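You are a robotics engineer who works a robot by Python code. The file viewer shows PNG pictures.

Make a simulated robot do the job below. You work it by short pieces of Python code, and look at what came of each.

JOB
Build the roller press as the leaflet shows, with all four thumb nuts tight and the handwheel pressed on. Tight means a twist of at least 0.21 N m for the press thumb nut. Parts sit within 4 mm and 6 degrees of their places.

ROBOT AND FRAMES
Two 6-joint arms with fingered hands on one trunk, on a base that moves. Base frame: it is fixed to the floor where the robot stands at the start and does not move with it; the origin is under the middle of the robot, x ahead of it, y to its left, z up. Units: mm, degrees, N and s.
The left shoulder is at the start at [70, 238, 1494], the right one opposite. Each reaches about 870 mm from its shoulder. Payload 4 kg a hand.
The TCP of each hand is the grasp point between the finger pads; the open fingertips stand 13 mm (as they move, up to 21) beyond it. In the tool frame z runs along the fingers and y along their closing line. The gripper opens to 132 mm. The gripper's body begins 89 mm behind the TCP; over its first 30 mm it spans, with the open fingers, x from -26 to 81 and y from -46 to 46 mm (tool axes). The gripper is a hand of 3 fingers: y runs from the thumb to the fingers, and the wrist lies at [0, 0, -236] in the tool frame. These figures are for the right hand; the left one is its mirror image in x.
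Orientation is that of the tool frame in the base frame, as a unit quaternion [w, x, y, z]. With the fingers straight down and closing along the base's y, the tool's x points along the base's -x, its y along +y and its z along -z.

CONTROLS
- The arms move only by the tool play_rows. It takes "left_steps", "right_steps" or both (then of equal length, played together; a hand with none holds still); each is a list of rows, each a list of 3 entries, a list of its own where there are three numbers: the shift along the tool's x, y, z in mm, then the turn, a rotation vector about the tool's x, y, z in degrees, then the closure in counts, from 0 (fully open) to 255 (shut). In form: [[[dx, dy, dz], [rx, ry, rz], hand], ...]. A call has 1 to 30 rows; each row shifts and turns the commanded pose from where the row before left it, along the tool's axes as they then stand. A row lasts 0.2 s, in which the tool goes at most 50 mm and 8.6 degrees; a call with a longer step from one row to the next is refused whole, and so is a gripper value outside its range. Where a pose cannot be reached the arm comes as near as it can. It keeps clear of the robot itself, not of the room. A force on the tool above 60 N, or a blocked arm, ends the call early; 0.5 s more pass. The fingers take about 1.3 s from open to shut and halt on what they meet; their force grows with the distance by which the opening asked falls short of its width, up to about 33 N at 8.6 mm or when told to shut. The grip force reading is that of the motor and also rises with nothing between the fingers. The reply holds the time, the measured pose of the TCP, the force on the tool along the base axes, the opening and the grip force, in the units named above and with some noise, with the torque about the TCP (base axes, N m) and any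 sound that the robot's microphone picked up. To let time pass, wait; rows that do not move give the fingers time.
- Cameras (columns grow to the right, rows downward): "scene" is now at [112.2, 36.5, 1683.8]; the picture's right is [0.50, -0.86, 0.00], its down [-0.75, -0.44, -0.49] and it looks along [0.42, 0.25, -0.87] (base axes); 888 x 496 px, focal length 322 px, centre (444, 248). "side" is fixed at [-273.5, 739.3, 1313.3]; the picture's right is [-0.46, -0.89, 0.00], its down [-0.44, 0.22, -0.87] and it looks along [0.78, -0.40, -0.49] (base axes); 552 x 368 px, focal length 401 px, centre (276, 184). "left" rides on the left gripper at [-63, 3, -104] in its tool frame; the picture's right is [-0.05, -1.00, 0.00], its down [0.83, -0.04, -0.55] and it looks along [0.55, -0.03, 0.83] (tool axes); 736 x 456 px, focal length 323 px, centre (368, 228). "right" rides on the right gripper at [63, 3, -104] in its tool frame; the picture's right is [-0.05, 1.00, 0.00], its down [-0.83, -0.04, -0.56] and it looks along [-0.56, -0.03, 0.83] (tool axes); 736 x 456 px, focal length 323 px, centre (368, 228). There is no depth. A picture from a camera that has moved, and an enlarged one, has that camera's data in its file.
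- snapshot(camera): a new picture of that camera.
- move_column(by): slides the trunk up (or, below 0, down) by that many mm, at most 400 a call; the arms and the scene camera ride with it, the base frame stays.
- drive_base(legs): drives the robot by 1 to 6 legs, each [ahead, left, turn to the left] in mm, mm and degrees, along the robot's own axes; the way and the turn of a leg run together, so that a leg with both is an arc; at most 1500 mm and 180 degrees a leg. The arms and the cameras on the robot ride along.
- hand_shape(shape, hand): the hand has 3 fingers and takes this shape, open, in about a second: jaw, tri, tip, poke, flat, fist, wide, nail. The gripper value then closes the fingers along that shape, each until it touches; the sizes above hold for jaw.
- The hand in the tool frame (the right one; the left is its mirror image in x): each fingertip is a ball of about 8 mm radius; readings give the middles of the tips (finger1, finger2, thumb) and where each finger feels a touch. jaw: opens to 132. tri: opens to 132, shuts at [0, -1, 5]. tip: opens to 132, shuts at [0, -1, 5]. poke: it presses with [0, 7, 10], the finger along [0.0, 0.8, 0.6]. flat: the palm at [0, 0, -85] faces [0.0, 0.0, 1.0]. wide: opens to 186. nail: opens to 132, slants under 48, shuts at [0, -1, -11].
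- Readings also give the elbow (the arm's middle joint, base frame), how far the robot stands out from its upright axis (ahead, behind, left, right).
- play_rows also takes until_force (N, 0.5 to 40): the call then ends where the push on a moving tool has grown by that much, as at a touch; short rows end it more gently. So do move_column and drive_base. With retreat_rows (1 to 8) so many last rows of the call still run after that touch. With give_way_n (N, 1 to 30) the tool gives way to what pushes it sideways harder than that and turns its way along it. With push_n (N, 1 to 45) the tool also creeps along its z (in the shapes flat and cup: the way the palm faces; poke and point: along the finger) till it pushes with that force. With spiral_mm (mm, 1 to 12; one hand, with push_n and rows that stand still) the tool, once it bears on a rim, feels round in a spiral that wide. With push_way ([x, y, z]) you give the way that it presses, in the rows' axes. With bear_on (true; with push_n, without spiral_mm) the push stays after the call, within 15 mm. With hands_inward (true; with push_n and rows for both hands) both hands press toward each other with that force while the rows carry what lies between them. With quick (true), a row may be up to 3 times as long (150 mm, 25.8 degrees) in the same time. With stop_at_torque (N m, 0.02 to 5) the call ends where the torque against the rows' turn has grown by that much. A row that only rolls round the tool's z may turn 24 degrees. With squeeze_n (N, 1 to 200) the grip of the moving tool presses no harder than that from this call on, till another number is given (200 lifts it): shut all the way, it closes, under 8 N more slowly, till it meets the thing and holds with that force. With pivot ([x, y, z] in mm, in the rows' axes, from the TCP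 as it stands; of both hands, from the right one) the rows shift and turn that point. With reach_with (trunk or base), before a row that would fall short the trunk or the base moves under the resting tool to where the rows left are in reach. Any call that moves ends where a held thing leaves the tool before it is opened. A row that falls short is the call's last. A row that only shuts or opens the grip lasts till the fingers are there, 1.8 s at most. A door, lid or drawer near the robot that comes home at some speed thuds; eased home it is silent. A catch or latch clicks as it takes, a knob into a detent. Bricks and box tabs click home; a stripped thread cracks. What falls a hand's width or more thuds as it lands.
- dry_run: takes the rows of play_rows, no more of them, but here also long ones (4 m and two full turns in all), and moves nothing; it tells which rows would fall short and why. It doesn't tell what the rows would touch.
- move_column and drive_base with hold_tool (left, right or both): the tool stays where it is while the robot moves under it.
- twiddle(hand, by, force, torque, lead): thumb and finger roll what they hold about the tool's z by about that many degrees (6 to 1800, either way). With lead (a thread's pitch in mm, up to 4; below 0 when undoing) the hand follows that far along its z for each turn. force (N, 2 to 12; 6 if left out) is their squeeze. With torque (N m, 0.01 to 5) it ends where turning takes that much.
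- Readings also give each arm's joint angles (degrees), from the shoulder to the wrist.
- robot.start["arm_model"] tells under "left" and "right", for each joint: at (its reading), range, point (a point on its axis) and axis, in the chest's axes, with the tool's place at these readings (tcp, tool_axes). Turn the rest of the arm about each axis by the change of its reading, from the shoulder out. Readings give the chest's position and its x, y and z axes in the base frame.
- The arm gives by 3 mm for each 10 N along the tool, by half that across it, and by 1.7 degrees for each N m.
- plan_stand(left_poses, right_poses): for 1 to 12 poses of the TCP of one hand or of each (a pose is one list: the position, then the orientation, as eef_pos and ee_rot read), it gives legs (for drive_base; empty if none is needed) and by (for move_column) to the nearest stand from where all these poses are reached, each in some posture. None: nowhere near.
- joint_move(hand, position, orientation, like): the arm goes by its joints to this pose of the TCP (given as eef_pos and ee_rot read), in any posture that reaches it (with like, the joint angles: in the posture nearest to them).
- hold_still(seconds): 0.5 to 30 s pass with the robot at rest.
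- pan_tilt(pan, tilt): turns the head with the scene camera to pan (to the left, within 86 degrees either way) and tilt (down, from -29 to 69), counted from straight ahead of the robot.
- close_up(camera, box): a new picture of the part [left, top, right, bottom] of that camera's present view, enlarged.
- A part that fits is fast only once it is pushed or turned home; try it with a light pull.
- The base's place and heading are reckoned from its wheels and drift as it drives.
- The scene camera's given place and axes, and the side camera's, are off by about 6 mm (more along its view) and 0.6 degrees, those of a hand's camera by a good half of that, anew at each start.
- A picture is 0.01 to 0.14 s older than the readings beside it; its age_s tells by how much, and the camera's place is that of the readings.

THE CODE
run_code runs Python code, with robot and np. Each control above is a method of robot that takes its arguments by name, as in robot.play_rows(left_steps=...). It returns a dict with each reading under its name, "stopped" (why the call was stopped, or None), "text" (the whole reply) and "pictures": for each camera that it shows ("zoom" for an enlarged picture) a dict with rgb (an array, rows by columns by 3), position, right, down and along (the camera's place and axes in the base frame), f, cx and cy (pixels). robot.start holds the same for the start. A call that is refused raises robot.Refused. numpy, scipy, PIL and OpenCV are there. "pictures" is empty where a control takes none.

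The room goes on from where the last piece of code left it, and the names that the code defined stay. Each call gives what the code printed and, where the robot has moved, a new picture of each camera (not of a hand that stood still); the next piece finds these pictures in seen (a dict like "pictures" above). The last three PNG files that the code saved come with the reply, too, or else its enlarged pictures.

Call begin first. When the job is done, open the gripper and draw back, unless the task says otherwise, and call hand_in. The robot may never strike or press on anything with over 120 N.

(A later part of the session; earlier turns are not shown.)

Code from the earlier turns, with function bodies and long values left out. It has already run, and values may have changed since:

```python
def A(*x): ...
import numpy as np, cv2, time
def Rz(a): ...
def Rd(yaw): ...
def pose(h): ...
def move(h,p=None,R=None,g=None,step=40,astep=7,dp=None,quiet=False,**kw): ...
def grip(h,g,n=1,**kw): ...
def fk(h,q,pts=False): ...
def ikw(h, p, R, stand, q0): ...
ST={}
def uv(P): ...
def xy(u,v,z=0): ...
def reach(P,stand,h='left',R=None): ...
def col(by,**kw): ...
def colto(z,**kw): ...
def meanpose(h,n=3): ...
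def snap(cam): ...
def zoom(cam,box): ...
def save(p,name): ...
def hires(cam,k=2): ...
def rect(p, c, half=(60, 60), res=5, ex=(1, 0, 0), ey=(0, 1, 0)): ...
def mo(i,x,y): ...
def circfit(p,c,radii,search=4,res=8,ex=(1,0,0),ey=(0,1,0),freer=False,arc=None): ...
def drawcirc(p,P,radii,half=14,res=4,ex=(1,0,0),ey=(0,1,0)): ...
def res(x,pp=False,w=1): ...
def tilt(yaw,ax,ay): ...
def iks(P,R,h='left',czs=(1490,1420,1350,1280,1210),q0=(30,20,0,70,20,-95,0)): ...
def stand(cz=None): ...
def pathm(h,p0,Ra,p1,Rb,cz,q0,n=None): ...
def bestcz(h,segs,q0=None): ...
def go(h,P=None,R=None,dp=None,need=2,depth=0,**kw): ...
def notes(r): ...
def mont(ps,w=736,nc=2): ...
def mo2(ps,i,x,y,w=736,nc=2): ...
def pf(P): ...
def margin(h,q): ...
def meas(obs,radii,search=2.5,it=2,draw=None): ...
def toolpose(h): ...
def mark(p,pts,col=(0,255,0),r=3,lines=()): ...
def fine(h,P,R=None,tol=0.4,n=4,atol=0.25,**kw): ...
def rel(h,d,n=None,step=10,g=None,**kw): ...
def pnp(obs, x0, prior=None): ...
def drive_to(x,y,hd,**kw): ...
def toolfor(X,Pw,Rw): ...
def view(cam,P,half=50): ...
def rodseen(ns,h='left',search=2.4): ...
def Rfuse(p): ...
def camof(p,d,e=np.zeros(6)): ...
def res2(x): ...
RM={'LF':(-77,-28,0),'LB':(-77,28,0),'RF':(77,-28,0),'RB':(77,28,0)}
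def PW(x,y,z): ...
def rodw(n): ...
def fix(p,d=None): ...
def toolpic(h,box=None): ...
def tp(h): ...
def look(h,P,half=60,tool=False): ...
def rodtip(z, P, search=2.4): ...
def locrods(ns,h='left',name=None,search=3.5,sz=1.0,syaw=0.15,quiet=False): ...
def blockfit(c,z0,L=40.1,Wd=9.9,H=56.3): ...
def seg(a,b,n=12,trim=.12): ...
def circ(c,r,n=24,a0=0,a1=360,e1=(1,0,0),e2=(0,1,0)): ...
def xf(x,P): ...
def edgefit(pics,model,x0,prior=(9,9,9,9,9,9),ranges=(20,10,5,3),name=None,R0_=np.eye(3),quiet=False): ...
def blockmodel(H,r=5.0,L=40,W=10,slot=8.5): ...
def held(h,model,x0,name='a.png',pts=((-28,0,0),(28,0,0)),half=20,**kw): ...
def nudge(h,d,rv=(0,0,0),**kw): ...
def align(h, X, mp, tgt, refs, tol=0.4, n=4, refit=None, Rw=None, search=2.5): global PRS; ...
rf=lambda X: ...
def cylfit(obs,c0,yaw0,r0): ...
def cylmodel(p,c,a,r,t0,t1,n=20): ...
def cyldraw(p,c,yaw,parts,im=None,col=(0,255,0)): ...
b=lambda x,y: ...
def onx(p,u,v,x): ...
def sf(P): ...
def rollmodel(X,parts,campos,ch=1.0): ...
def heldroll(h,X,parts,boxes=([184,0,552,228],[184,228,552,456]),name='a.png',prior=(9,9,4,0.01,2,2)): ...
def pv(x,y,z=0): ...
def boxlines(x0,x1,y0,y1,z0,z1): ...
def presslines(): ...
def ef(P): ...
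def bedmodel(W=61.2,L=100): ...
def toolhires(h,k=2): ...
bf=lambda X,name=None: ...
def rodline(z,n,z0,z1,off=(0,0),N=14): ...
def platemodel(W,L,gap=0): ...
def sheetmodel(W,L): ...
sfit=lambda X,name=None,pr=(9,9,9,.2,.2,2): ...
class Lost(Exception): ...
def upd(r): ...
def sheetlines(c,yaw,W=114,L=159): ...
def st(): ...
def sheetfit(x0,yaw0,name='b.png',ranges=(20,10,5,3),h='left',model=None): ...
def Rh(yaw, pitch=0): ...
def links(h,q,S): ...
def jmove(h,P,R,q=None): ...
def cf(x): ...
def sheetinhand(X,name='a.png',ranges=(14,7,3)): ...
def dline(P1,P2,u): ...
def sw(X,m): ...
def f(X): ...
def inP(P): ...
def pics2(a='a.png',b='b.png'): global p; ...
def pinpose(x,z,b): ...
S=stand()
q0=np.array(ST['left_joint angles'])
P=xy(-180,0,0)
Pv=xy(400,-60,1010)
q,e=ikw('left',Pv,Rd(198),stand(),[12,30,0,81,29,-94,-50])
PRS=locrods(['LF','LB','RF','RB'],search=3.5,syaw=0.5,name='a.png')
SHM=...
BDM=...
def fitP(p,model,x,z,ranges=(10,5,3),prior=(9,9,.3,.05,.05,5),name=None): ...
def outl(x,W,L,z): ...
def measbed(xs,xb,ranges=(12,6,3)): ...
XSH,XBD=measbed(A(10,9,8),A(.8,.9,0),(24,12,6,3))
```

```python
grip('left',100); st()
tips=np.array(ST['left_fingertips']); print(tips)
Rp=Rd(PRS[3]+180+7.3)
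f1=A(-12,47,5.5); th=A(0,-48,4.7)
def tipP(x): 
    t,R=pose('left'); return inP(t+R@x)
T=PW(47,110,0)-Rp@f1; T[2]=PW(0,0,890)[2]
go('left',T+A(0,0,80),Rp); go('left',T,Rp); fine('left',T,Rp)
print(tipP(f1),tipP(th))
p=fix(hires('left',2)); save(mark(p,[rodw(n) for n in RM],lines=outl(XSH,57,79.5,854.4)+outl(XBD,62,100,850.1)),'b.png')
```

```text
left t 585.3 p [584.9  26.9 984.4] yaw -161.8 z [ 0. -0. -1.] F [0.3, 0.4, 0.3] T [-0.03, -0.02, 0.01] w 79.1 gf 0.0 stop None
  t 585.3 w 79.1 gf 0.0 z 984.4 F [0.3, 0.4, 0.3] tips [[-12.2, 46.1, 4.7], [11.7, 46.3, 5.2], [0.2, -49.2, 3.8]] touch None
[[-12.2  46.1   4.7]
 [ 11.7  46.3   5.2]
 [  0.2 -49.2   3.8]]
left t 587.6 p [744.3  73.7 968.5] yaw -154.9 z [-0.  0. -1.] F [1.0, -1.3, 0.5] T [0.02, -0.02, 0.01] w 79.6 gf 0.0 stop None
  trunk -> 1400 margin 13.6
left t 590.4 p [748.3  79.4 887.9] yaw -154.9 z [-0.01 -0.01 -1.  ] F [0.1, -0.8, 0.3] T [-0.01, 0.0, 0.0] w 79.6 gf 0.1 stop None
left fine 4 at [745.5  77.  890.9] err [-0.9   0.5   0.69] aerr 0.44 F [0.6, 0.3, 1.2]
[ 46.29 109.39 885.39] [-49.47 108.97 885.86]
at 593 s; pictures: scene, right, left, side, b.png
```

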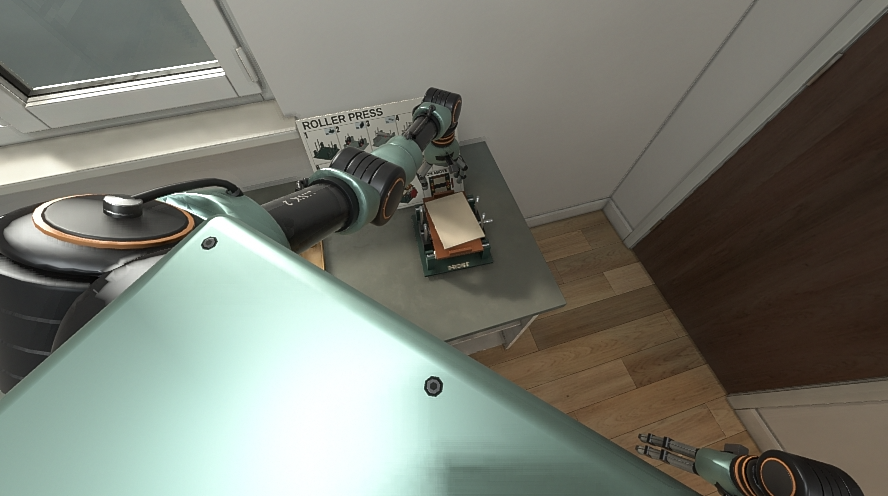

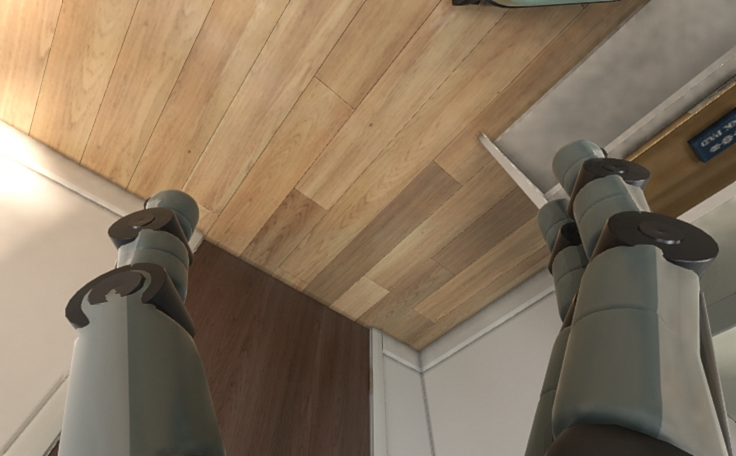

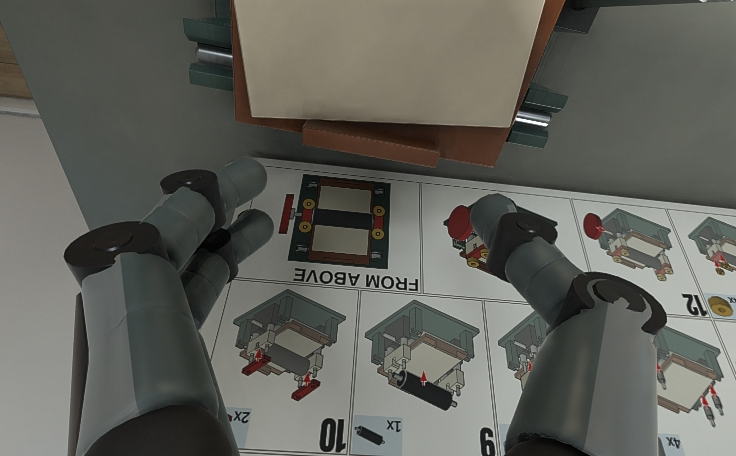

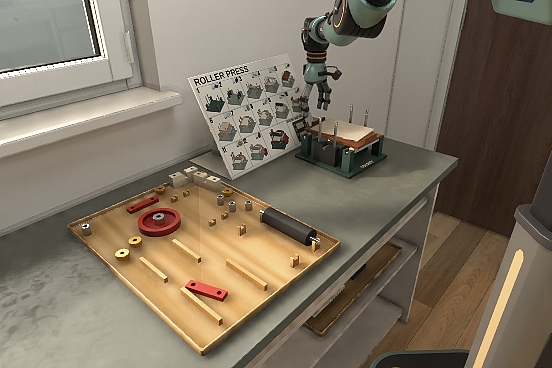

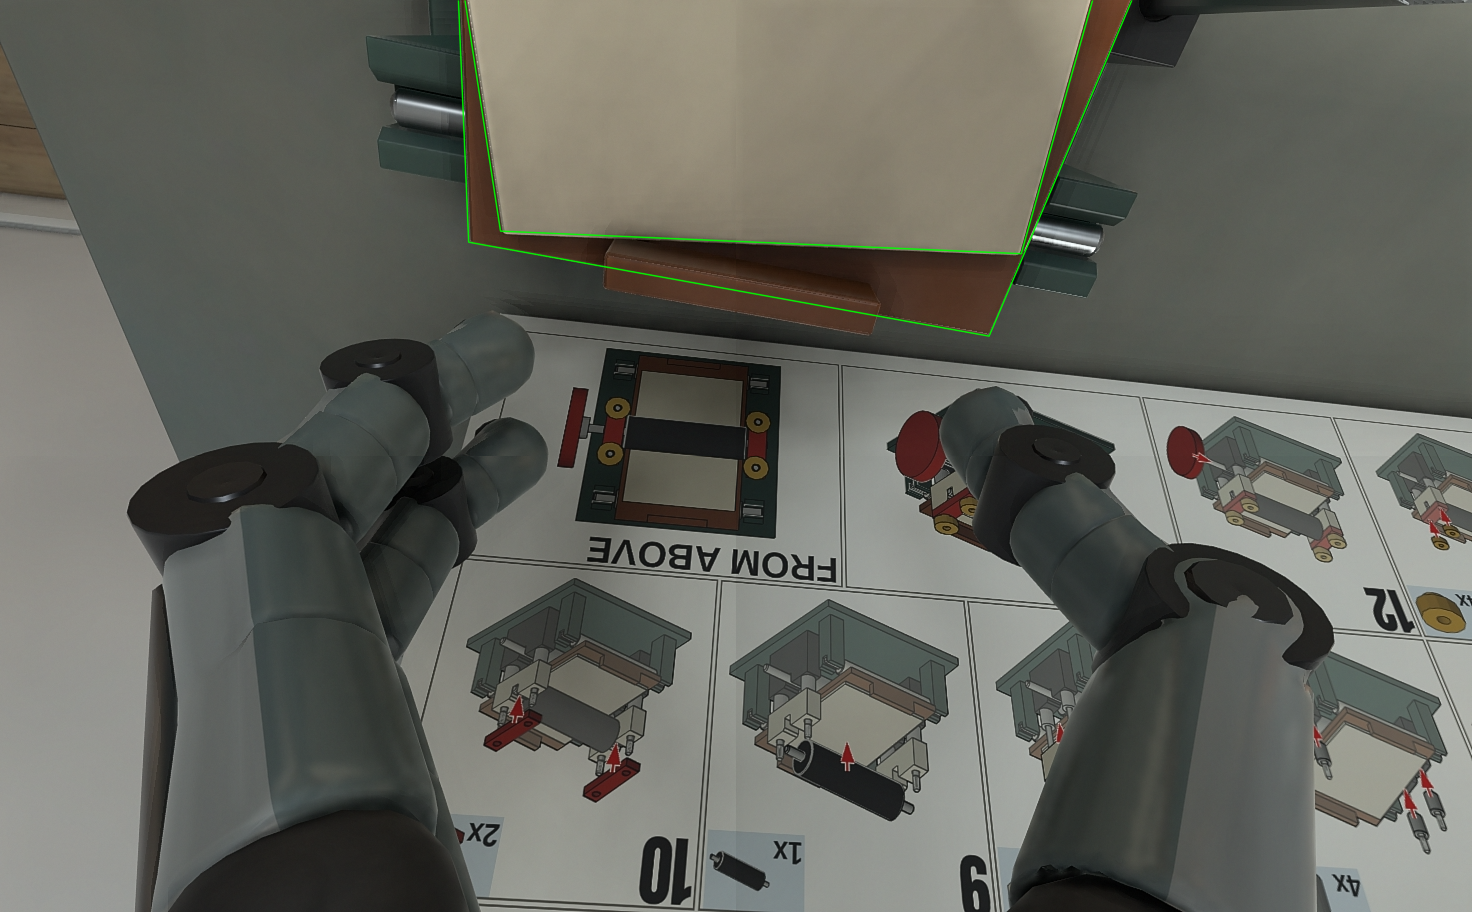

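```python
col(859.6-tipP(f1)[2],until_force=3); print(tipP(f1),tipP(th))
r=move('left',dp=pv(0,-14,0),step=2,until_force=2.5); st(); print(tipP(f1),tipP(th))
SHR=[seg((s*57,20,0),(s*57,65,0),10,.02) for s in(-1,1)]+[seg((-33,79.5,0),(33,79.5,0),14)]
BDR=[seg((-30,92,14),(30,92,14),10),seg((-30,100,14),(30,100,14),10),seg((-62,30,0),(-62,60,0),8),seg((62,60,0),(62,80,0),8)]
def measrear(xs,xb,ranges=(16,8,4)):
    p=fix(hires('left',2))
    xs,zs=fitP(p,SHR,xs,854.4,ranges,prior=(9,9,.05,.05,.05,5)); xb,zb=fitP(p,BDR,xb,850.1,ranges,prior=(1,9,.05,.05,.05,.3))
    print('sheet',xs,'bed',xb)
    save(mark(p,[rodw(n) for n in RM],lines=outl(xs,57,79.5,zs)+outl(xb,62,100,zb)),'b.png')
    return xs,xb
xs,xb=measrear(A(9,6,5.5),XBD,(24,12,6,3))
```

```text
[ 44.52 108.49 859.69] [-51.23 108.07 860.16]
left t 597.0 p [731.2  73.1 864.8] yaw -154.7 z [-0.01 -0.01 -1.  ] F [0.5, -0.2, 0.4] T [0.0, -0.03, 0.0] w 79.6 gf 0.0 stop None
  t 597.0 w 79.6 gf 0.0 z 864.8 F [0.5, -0.2, 0.4] tips [[-12.1, 48.1, 4.7], [12.6, 47.9, 6.2], [0.2, -49.2, 3.8]] touch None
[ 45.62  94.59 859.29] [-50.14  94.16 859.76]
sheet [9.65 4.76 6.6 ] bed [1.98 1.26 0.56]
at 597 s; pictures: scene, right, left, side, b.png
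```

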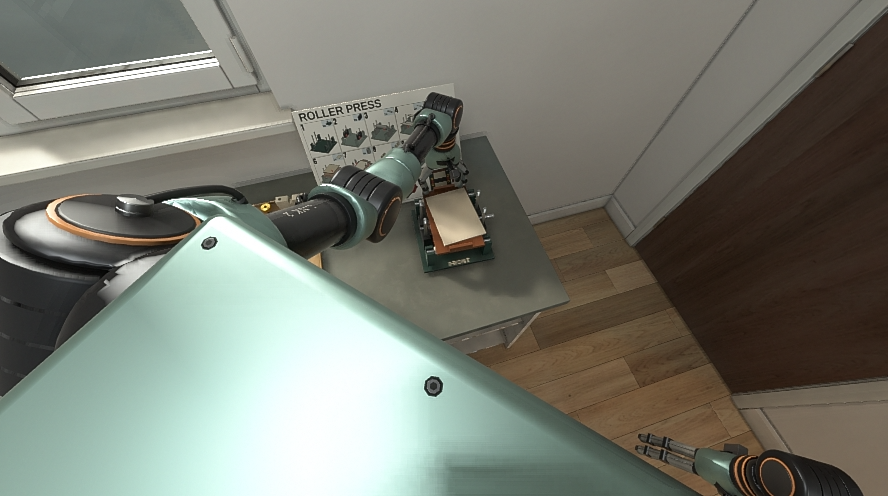

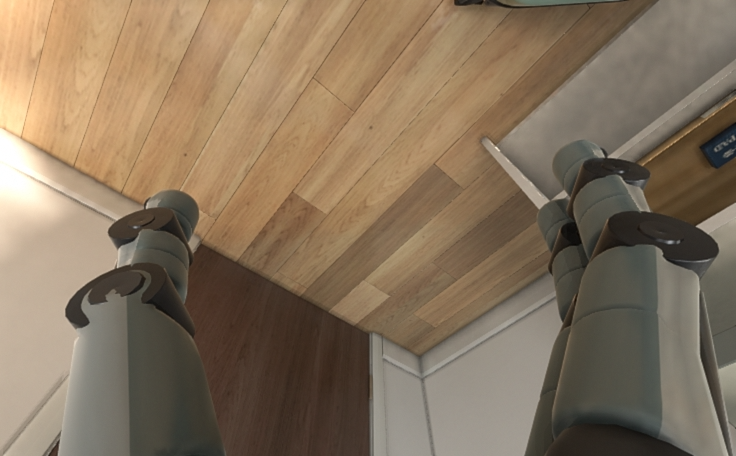

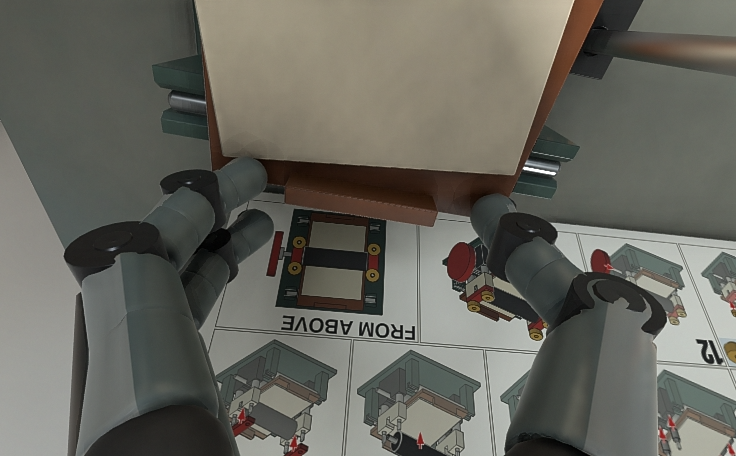

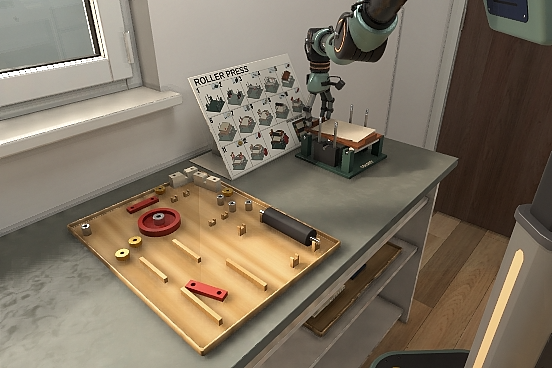

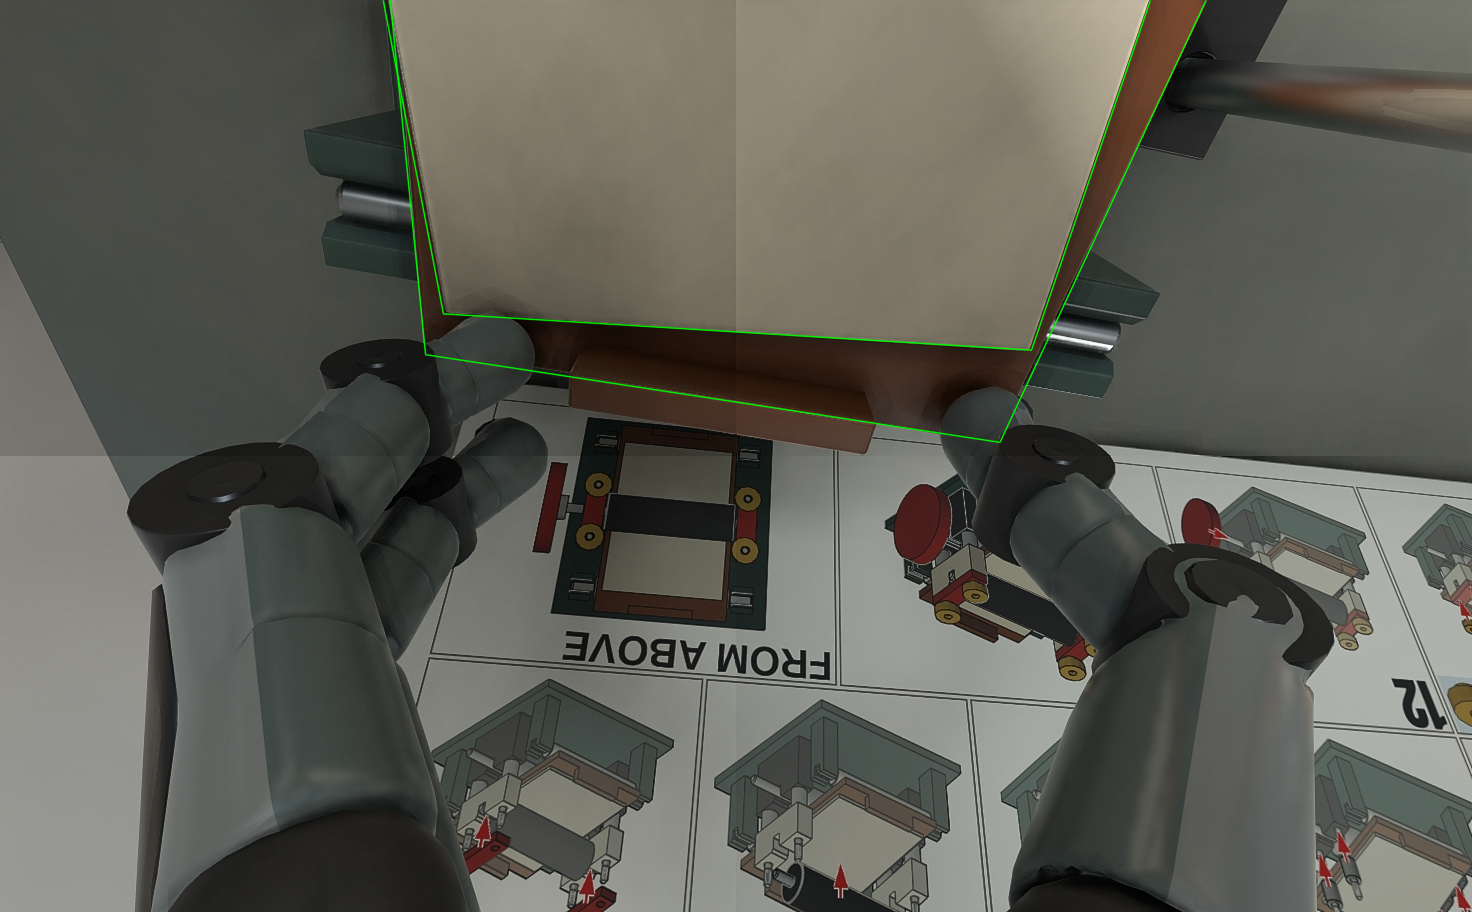

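```python
r=move('left',dp=pv(5.5,-7,0),step=1.5,until_force=2.5); st(); print(tipP(f1),tipP(th))
xs,xb=measrear(A(9.6,0.5,3),xb,(24,12,6,3))
```

```text
left t 598.6 p [725.7  66.3 864. ] yaw -154.7 z [-0.01 -0.01 -1.  ] F [0.2, 0.3, 0.0] T [-0.05, 0.0, -0.01] w 79.6 gf 0.0 stop None
  t 598.6 w 79.6 gf 0.0 z 864.0 F [0.2, 0.3, 0.0] tips [[-12.1, 48.1, 4.7], [12.6, 47.9, 6.2], [0.2, -49.2, 3.8]] touch None
[ 50.41  87.27 858.49] [-45.35  86.84 858.96]
sheet [11.19 -1.44  4.25] bed [2.54 0.12 0.91]
at 599 s; pictures: scene, left, side, b.png
```

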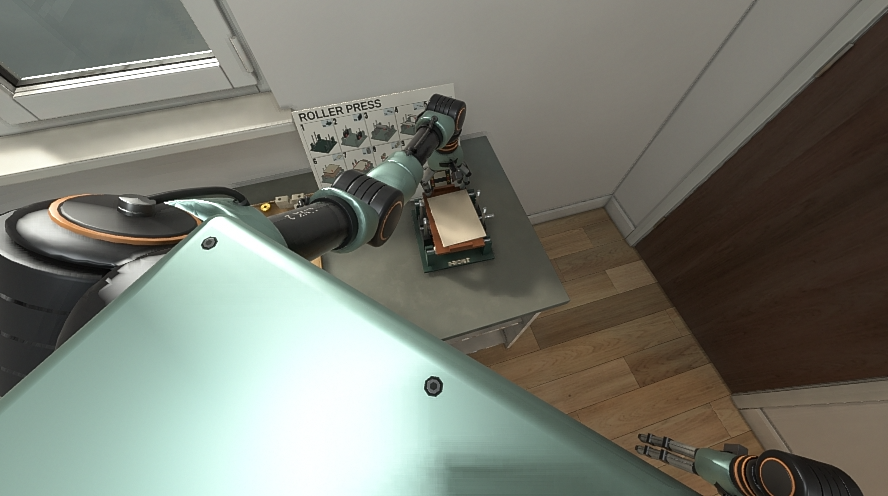

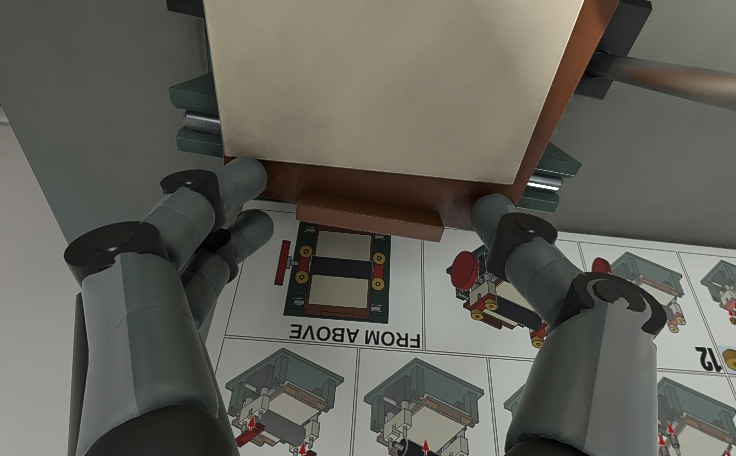

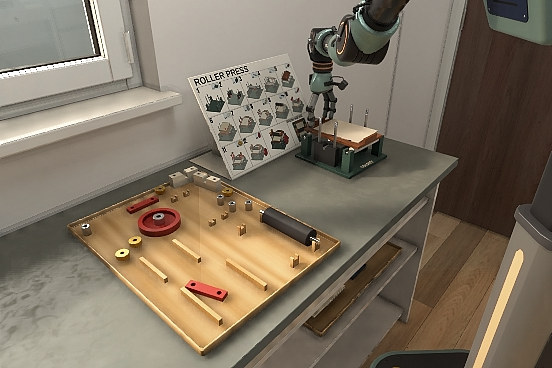

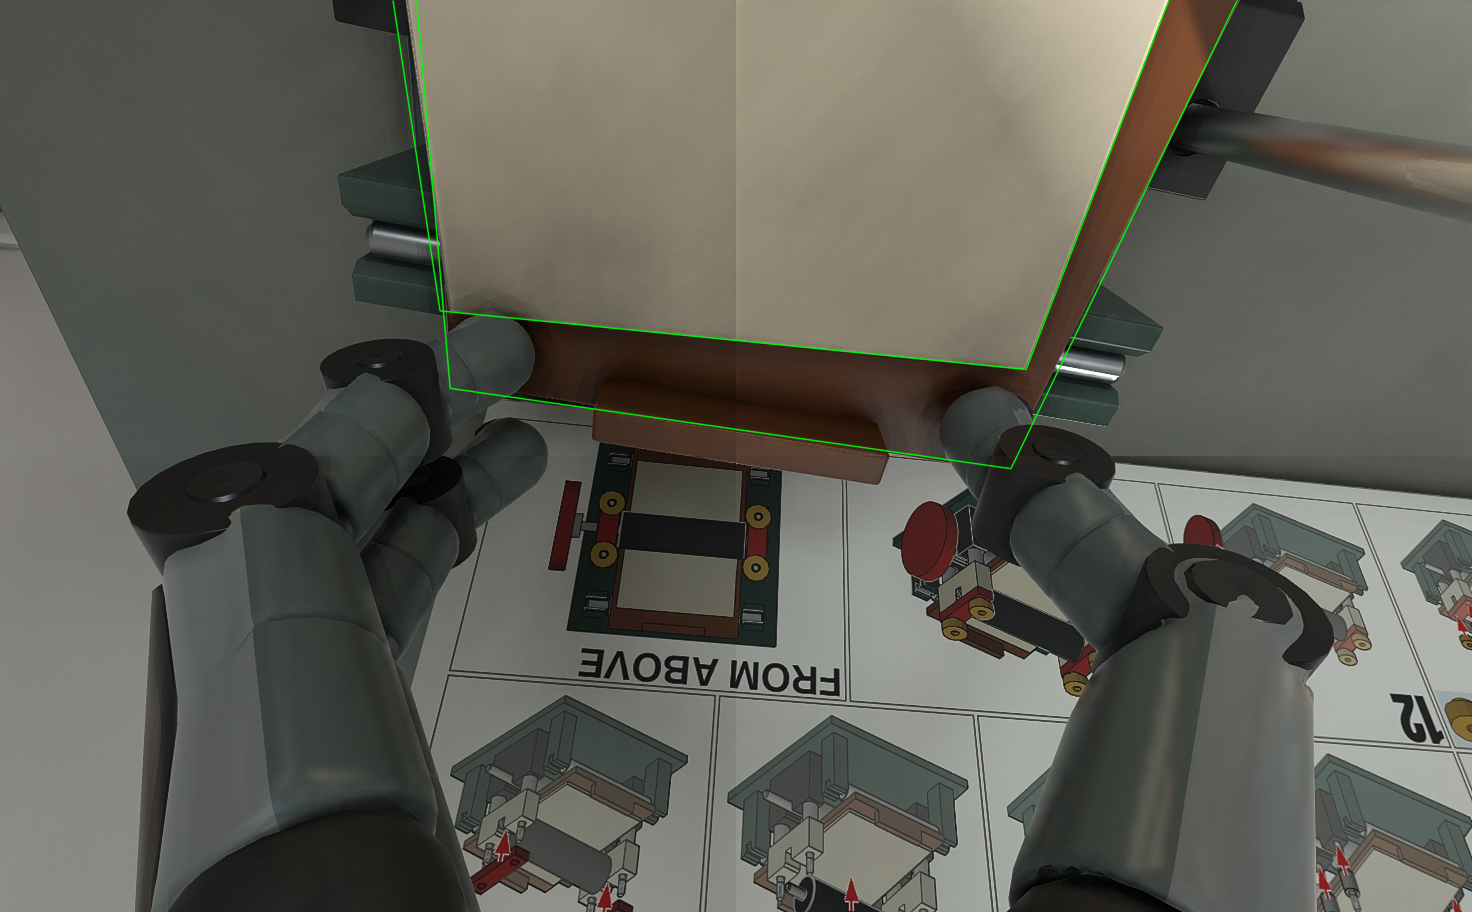

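```python
move('left',dp=pv(0,3,3),step=3); move('left',dp=[0,0,100],step=25)
grip('left',0)
go('left',PW(0,-55,985),Rd(PRS[3]+180))
PRS=locrods(['LF','LB','RF','RB'],search=3.5,syaw=0.5)
XSH,XBD=measbed(A(10,-1,3.5),A(.8,.5,0),(24,12,6,3))
```

```text
left t 599.3 p [729.4  68.3 868.7] yaw -154.7 z [-0.01 -0.01 -1.  ] F [-0.1, 0.7, -0.1] T [0.01, 0.01, 0.01] w 79.6 gf 0.1 stop None
left t 600.7 p [728.6  64.4 969. ] yaw -154.7 z [-0.01 -0.01 -1.  ] F [1.2, 0.0, -0.1] T [0.02, -0.01, 0.01] w 79.6 gf 0.1 stop None
left t 601.6 p [728.7  64.3 968.7] yaw -154.7 z [-0.01 -0.01 -1.  ] F [-0.6, -0.2, -0.2] T [0.0, -0.03, -0.02] w 131.9 gf 0.0 stop None
  trunk -> 1490 margin 6.2
left t 605.3 p [586.7  26.  985.7] yaw -162.2 z [ 0.01  0.01 -1.  ] F [0.3, -0.5, 0.7] T [-0.03, 0.01, 0.02] w 131.9 gf 0.1 stop None
press [637.74  40.84 908.15  17.83] shift [ 1.35  0.94 -1.26 -0.01] res [ 0.2 -0.3 -0.2  0.2  0.1 -0.1 -0.2  0.4 -1.3 -0. ]
sheet [10.03 -1.43  4.07] 854.3580753467558 bed [ 0.72  0.58 -0.26] 849.9386122525801
at 605 s; pictures: scene, right, left, side, b.png
```

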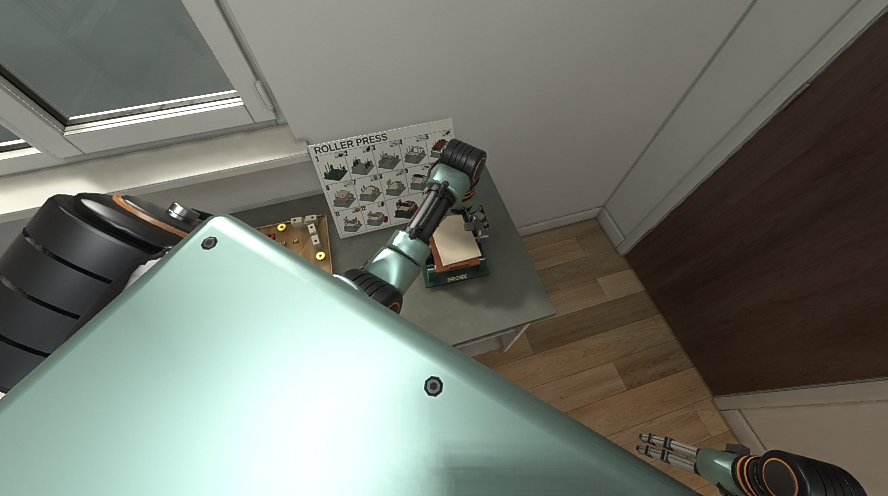

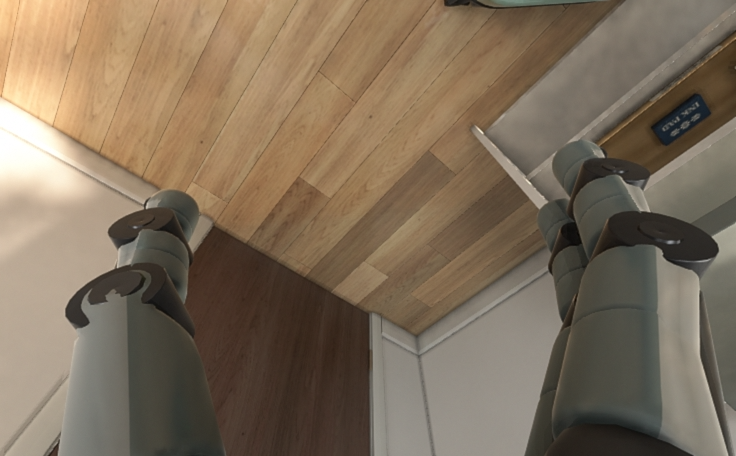

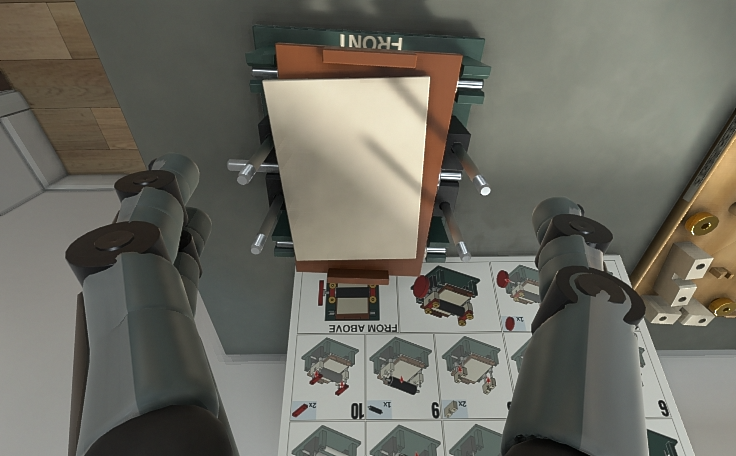

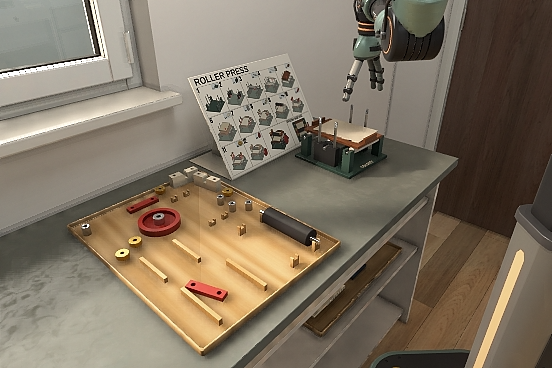

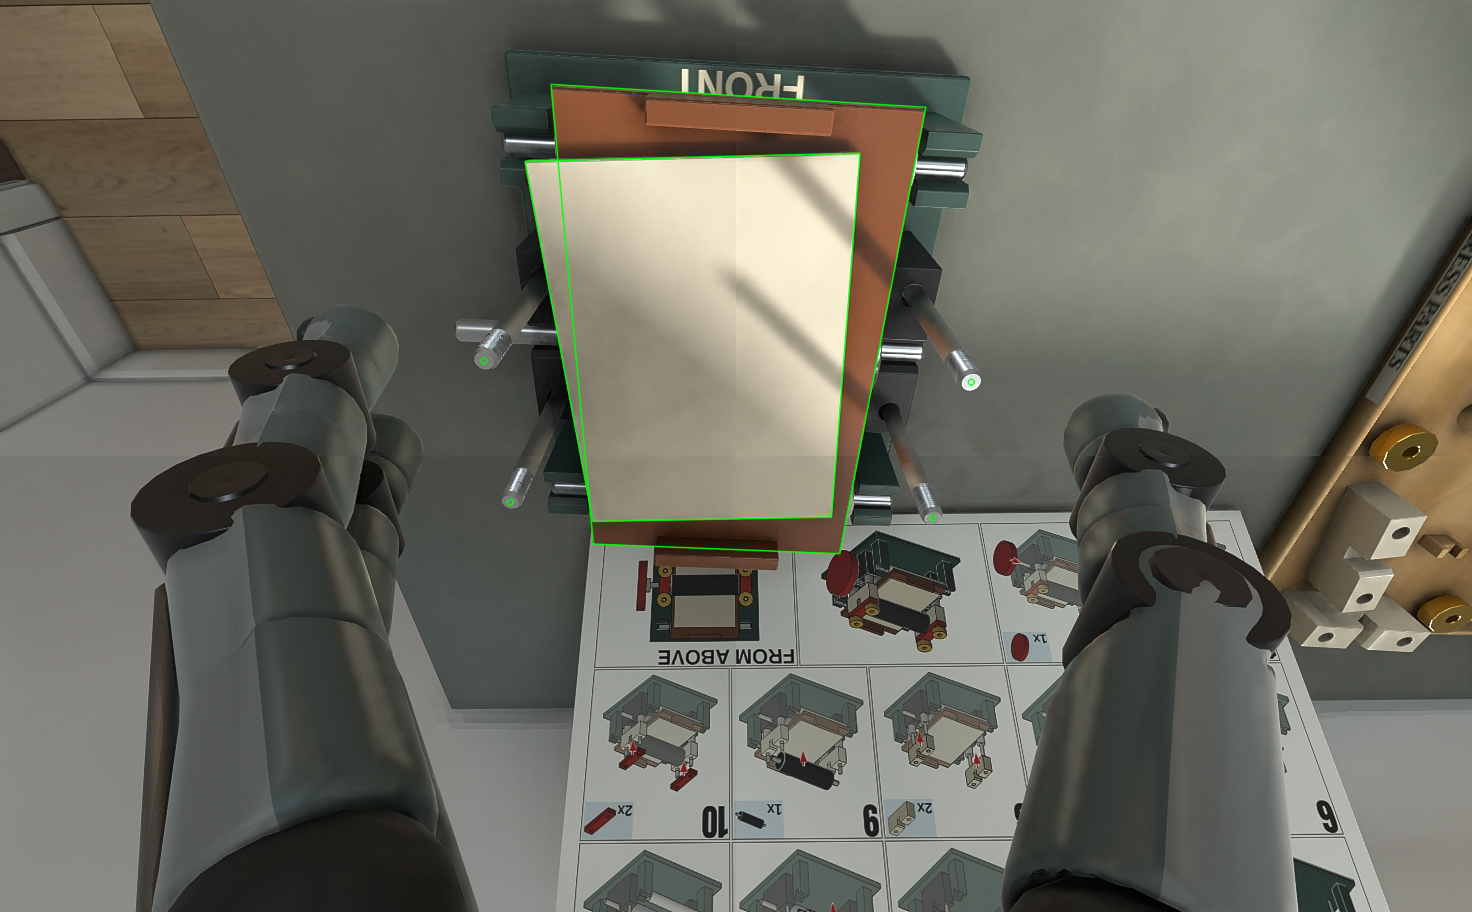

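```python
grip('left',70); tips=np.array(ST['left_fingertips']); print(tips)
f1=A(-12,54.5,5.3); th=A(0,-56.5,4.3)
Rp=Rd(PRS[3]+90+6.2)
T=PW(86,-53,0)-Rp@f1; T[2]=PW(0,0,960)[2]
go('left',T,Rp); fine('left',T,Rp,n=2)
PRS=locrods(['RF','RB'],search=3.5,name='a.png')
T=PW(86,-53,0)-Rp@f1; T[2]=PW(0,0,925)[2]
go('left',T,Rp); fine('left',T,Rp,n=2)
print(tipP(f1),tipP(th),ST['left_joint angles'])
col(875-tipP(f1)[2],until_force=3); print(tipP(f1),tipP(th))
p=fix(hires('left',2)); save(mark(p,[rodw(n) for n in RM],lines=outl(XSH,57,79.5,854.4)+outl(XBD,62,100,850.1)),'b.png')
```

```text
left t 606.8 p [586.8  25.7 986. ] yaw -162.2 z [ 0.    0.01 -1.  ] F [0.2, 0.2, 0.3] T [-0.03, -0.02, -0.02] w 94.1 gf 0.0 stop None
[[-12.2  54.1   5.9]
 [ 12.   54.4   5.5]
 [ -0.2 -54.9   4.7]]
left t 609.6 p [665.9 -48.7 956.9] yaw 113.9 z [ 0.  0. -1.] F [1.2, 0.7, 0.4] T [0.0, -0.01, -0.02] w 95.2 gf 0.0 stop None
left fine 2 at [668.1 -47.5 959. ] err [-0.18 -1.47  0.05] aerr 0.58 F [0.9, -0.1, -0.1]
press [637.    39.79 908.83  17.88] shift [-0.74 -1.05  0.68  0.05] res [ 0.2 -0.2 -0.2  0.2  0.7  0.3]
left t 611.4 p [668.4 -44.2 924. ] yaw 114.0 z [ 0.  0. -1.] F [-0.5, 0.7, -0.6] T [0.01, -0.02, 0.03] w 95.2 gf 0.1 stop None
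left fine 2 at [667.3 -47.3 924.3] err [-0.33 -0.21 -0.33] aerr 0.33 F [0.3, -0.3, -0.4]
[ 86.18 -53.39 919.37] [ 86.11  58.26 920.3 ] [43.6, -4.4, 0.0, 30.4, -3.0, -73.8, -126.6]
[ 87.43 -53.4  875.25] [ 87.56  58.25 876.04]
at 616 s; pictures: scene, right, left, side, a.png, b.png
```

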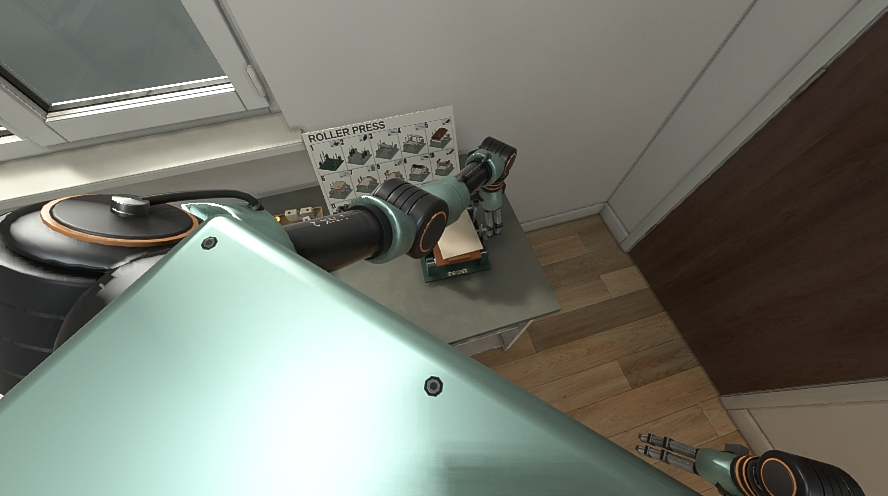

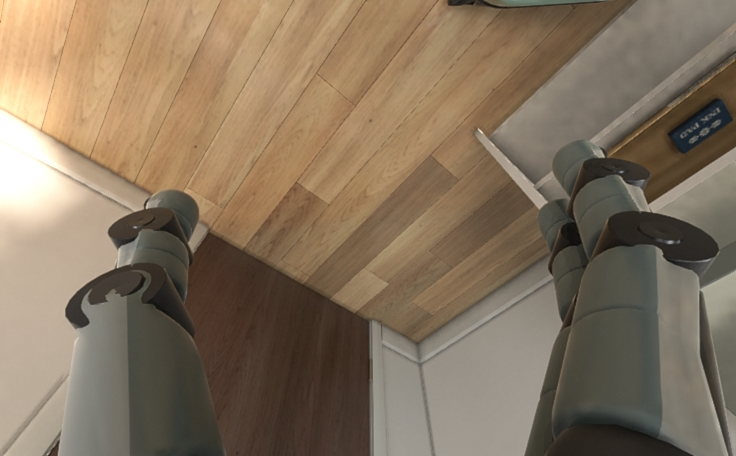

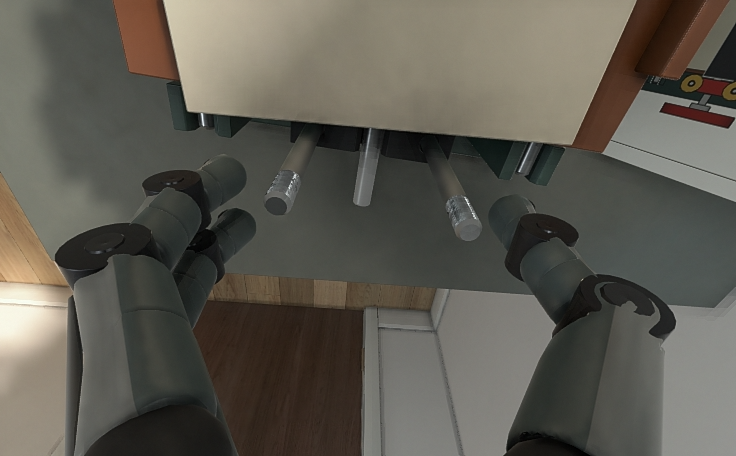

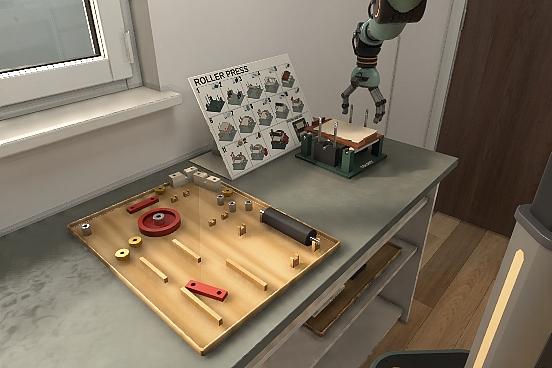

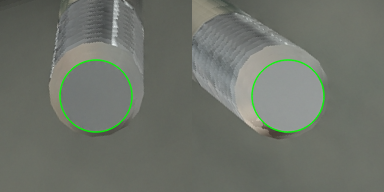

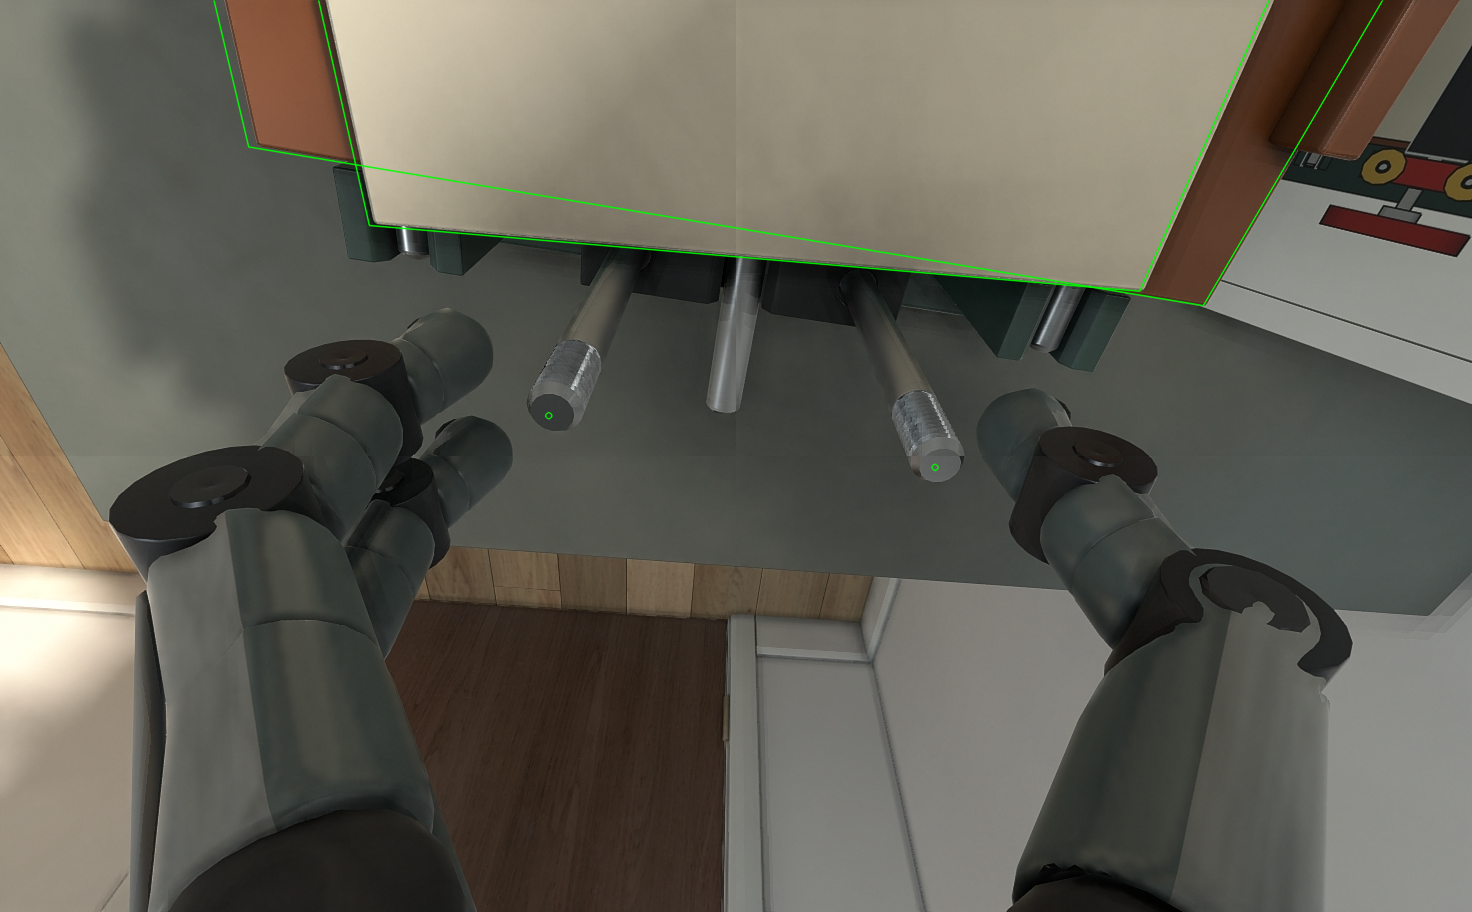

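```python
col(858.8-tipP(f1)[2],until_force=3)
PRS=locrods(['RF','RB'],search=2.5); print(tipP(f1),tipP(th))
x=tipP(f1)[0]
r=move('left',dp=pv(77.5-x,0,0),step=2,until_force=2.5); print(tipP(f1),tipP(th))
x=tipP(f1)[0]
r=move('left',dp=pv(70-x,-2,0),step=1.5,until_force=2.5); print(tipP(f1),tipP(th))
x=tipP(f1)[0]
r=move('left',dp=pv(66-x,0,0),step=1.5,until_force=2.5); 
PRS=locrods(['RF','RB'],search=2.5); print(tipP(f1),tipP(th))
SHS=[seg((57,-18,0),(57,18,0),10,.02),seg((57,-79.5,0),(57,-66,0),5),seg((0,79.5,0),(40,79.5,0),10),seg((0,-79.5,0),(50,-79.5,0),10)]
p=fix(hires('left',2)); xs,zs=fitP(p,SHS,A(2,0,0),854.3,(16,8,4),prior=(9,9,.05,.05,.05,5)); print(xs)
save(mark(p,[rodw(n) for n in RM],lines=outl(xs,57,79.5,854.4)+outl(XBD,62,100,850.1)),'b.png')
```

```text
press [636.88  40.22 909.21  17.82] shift [-0.12  0.42  0.38 -0.06] res [-0.   0.2  0.  -0.2  0.4 -0.4]
[ 88.07 -54.18 858.99] [ 87.89  57.47 859.92]
left t 619.2 p [663.3 -36.8 863.5] yaw 114.1 z [ 0.   -0.01 -1.  ] F [0.7, 0.8, 0.4] T [-0.03, 0.04, 0.02] w 95.2 gf 0.1 stop None
[ 75.45 -53.91 858.19] [ 75.27  57.74 859.12]
left t 620.2 p [660.9 -32.4 864.4] yaw 114.1 z [-0. -0. -1.] F [-0.3, 0.4, 0.9] T [-0.04, -0.01, 0.0] w 95.2 gf 0.0 stop None
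[ 70.52 -54.85 859.16] [ 70.34  56.8  859.96]
left t 621.4 p [659.2 -30.7 863.9] yaw 114.1 z [ 0.   -0.01 -1.  ] F [0.2, 0.3, 1.2] T [-0.03, 0.04, 0.03] w 95.2 gf 0.0 stop None
press [636.84  39.31 909.03  17.79] shift [-0.04 -0.91 -0.18 -0.03] res [-0.   0.1  0.  -0.1 -0.2 -0.2]
[ 67.57 -55.59 858.77] [ 67.32  56.06 859.7 ]
[4.35 1.14 1.05]
at 621 s; pictures: scene, right, left, side, b.png
```

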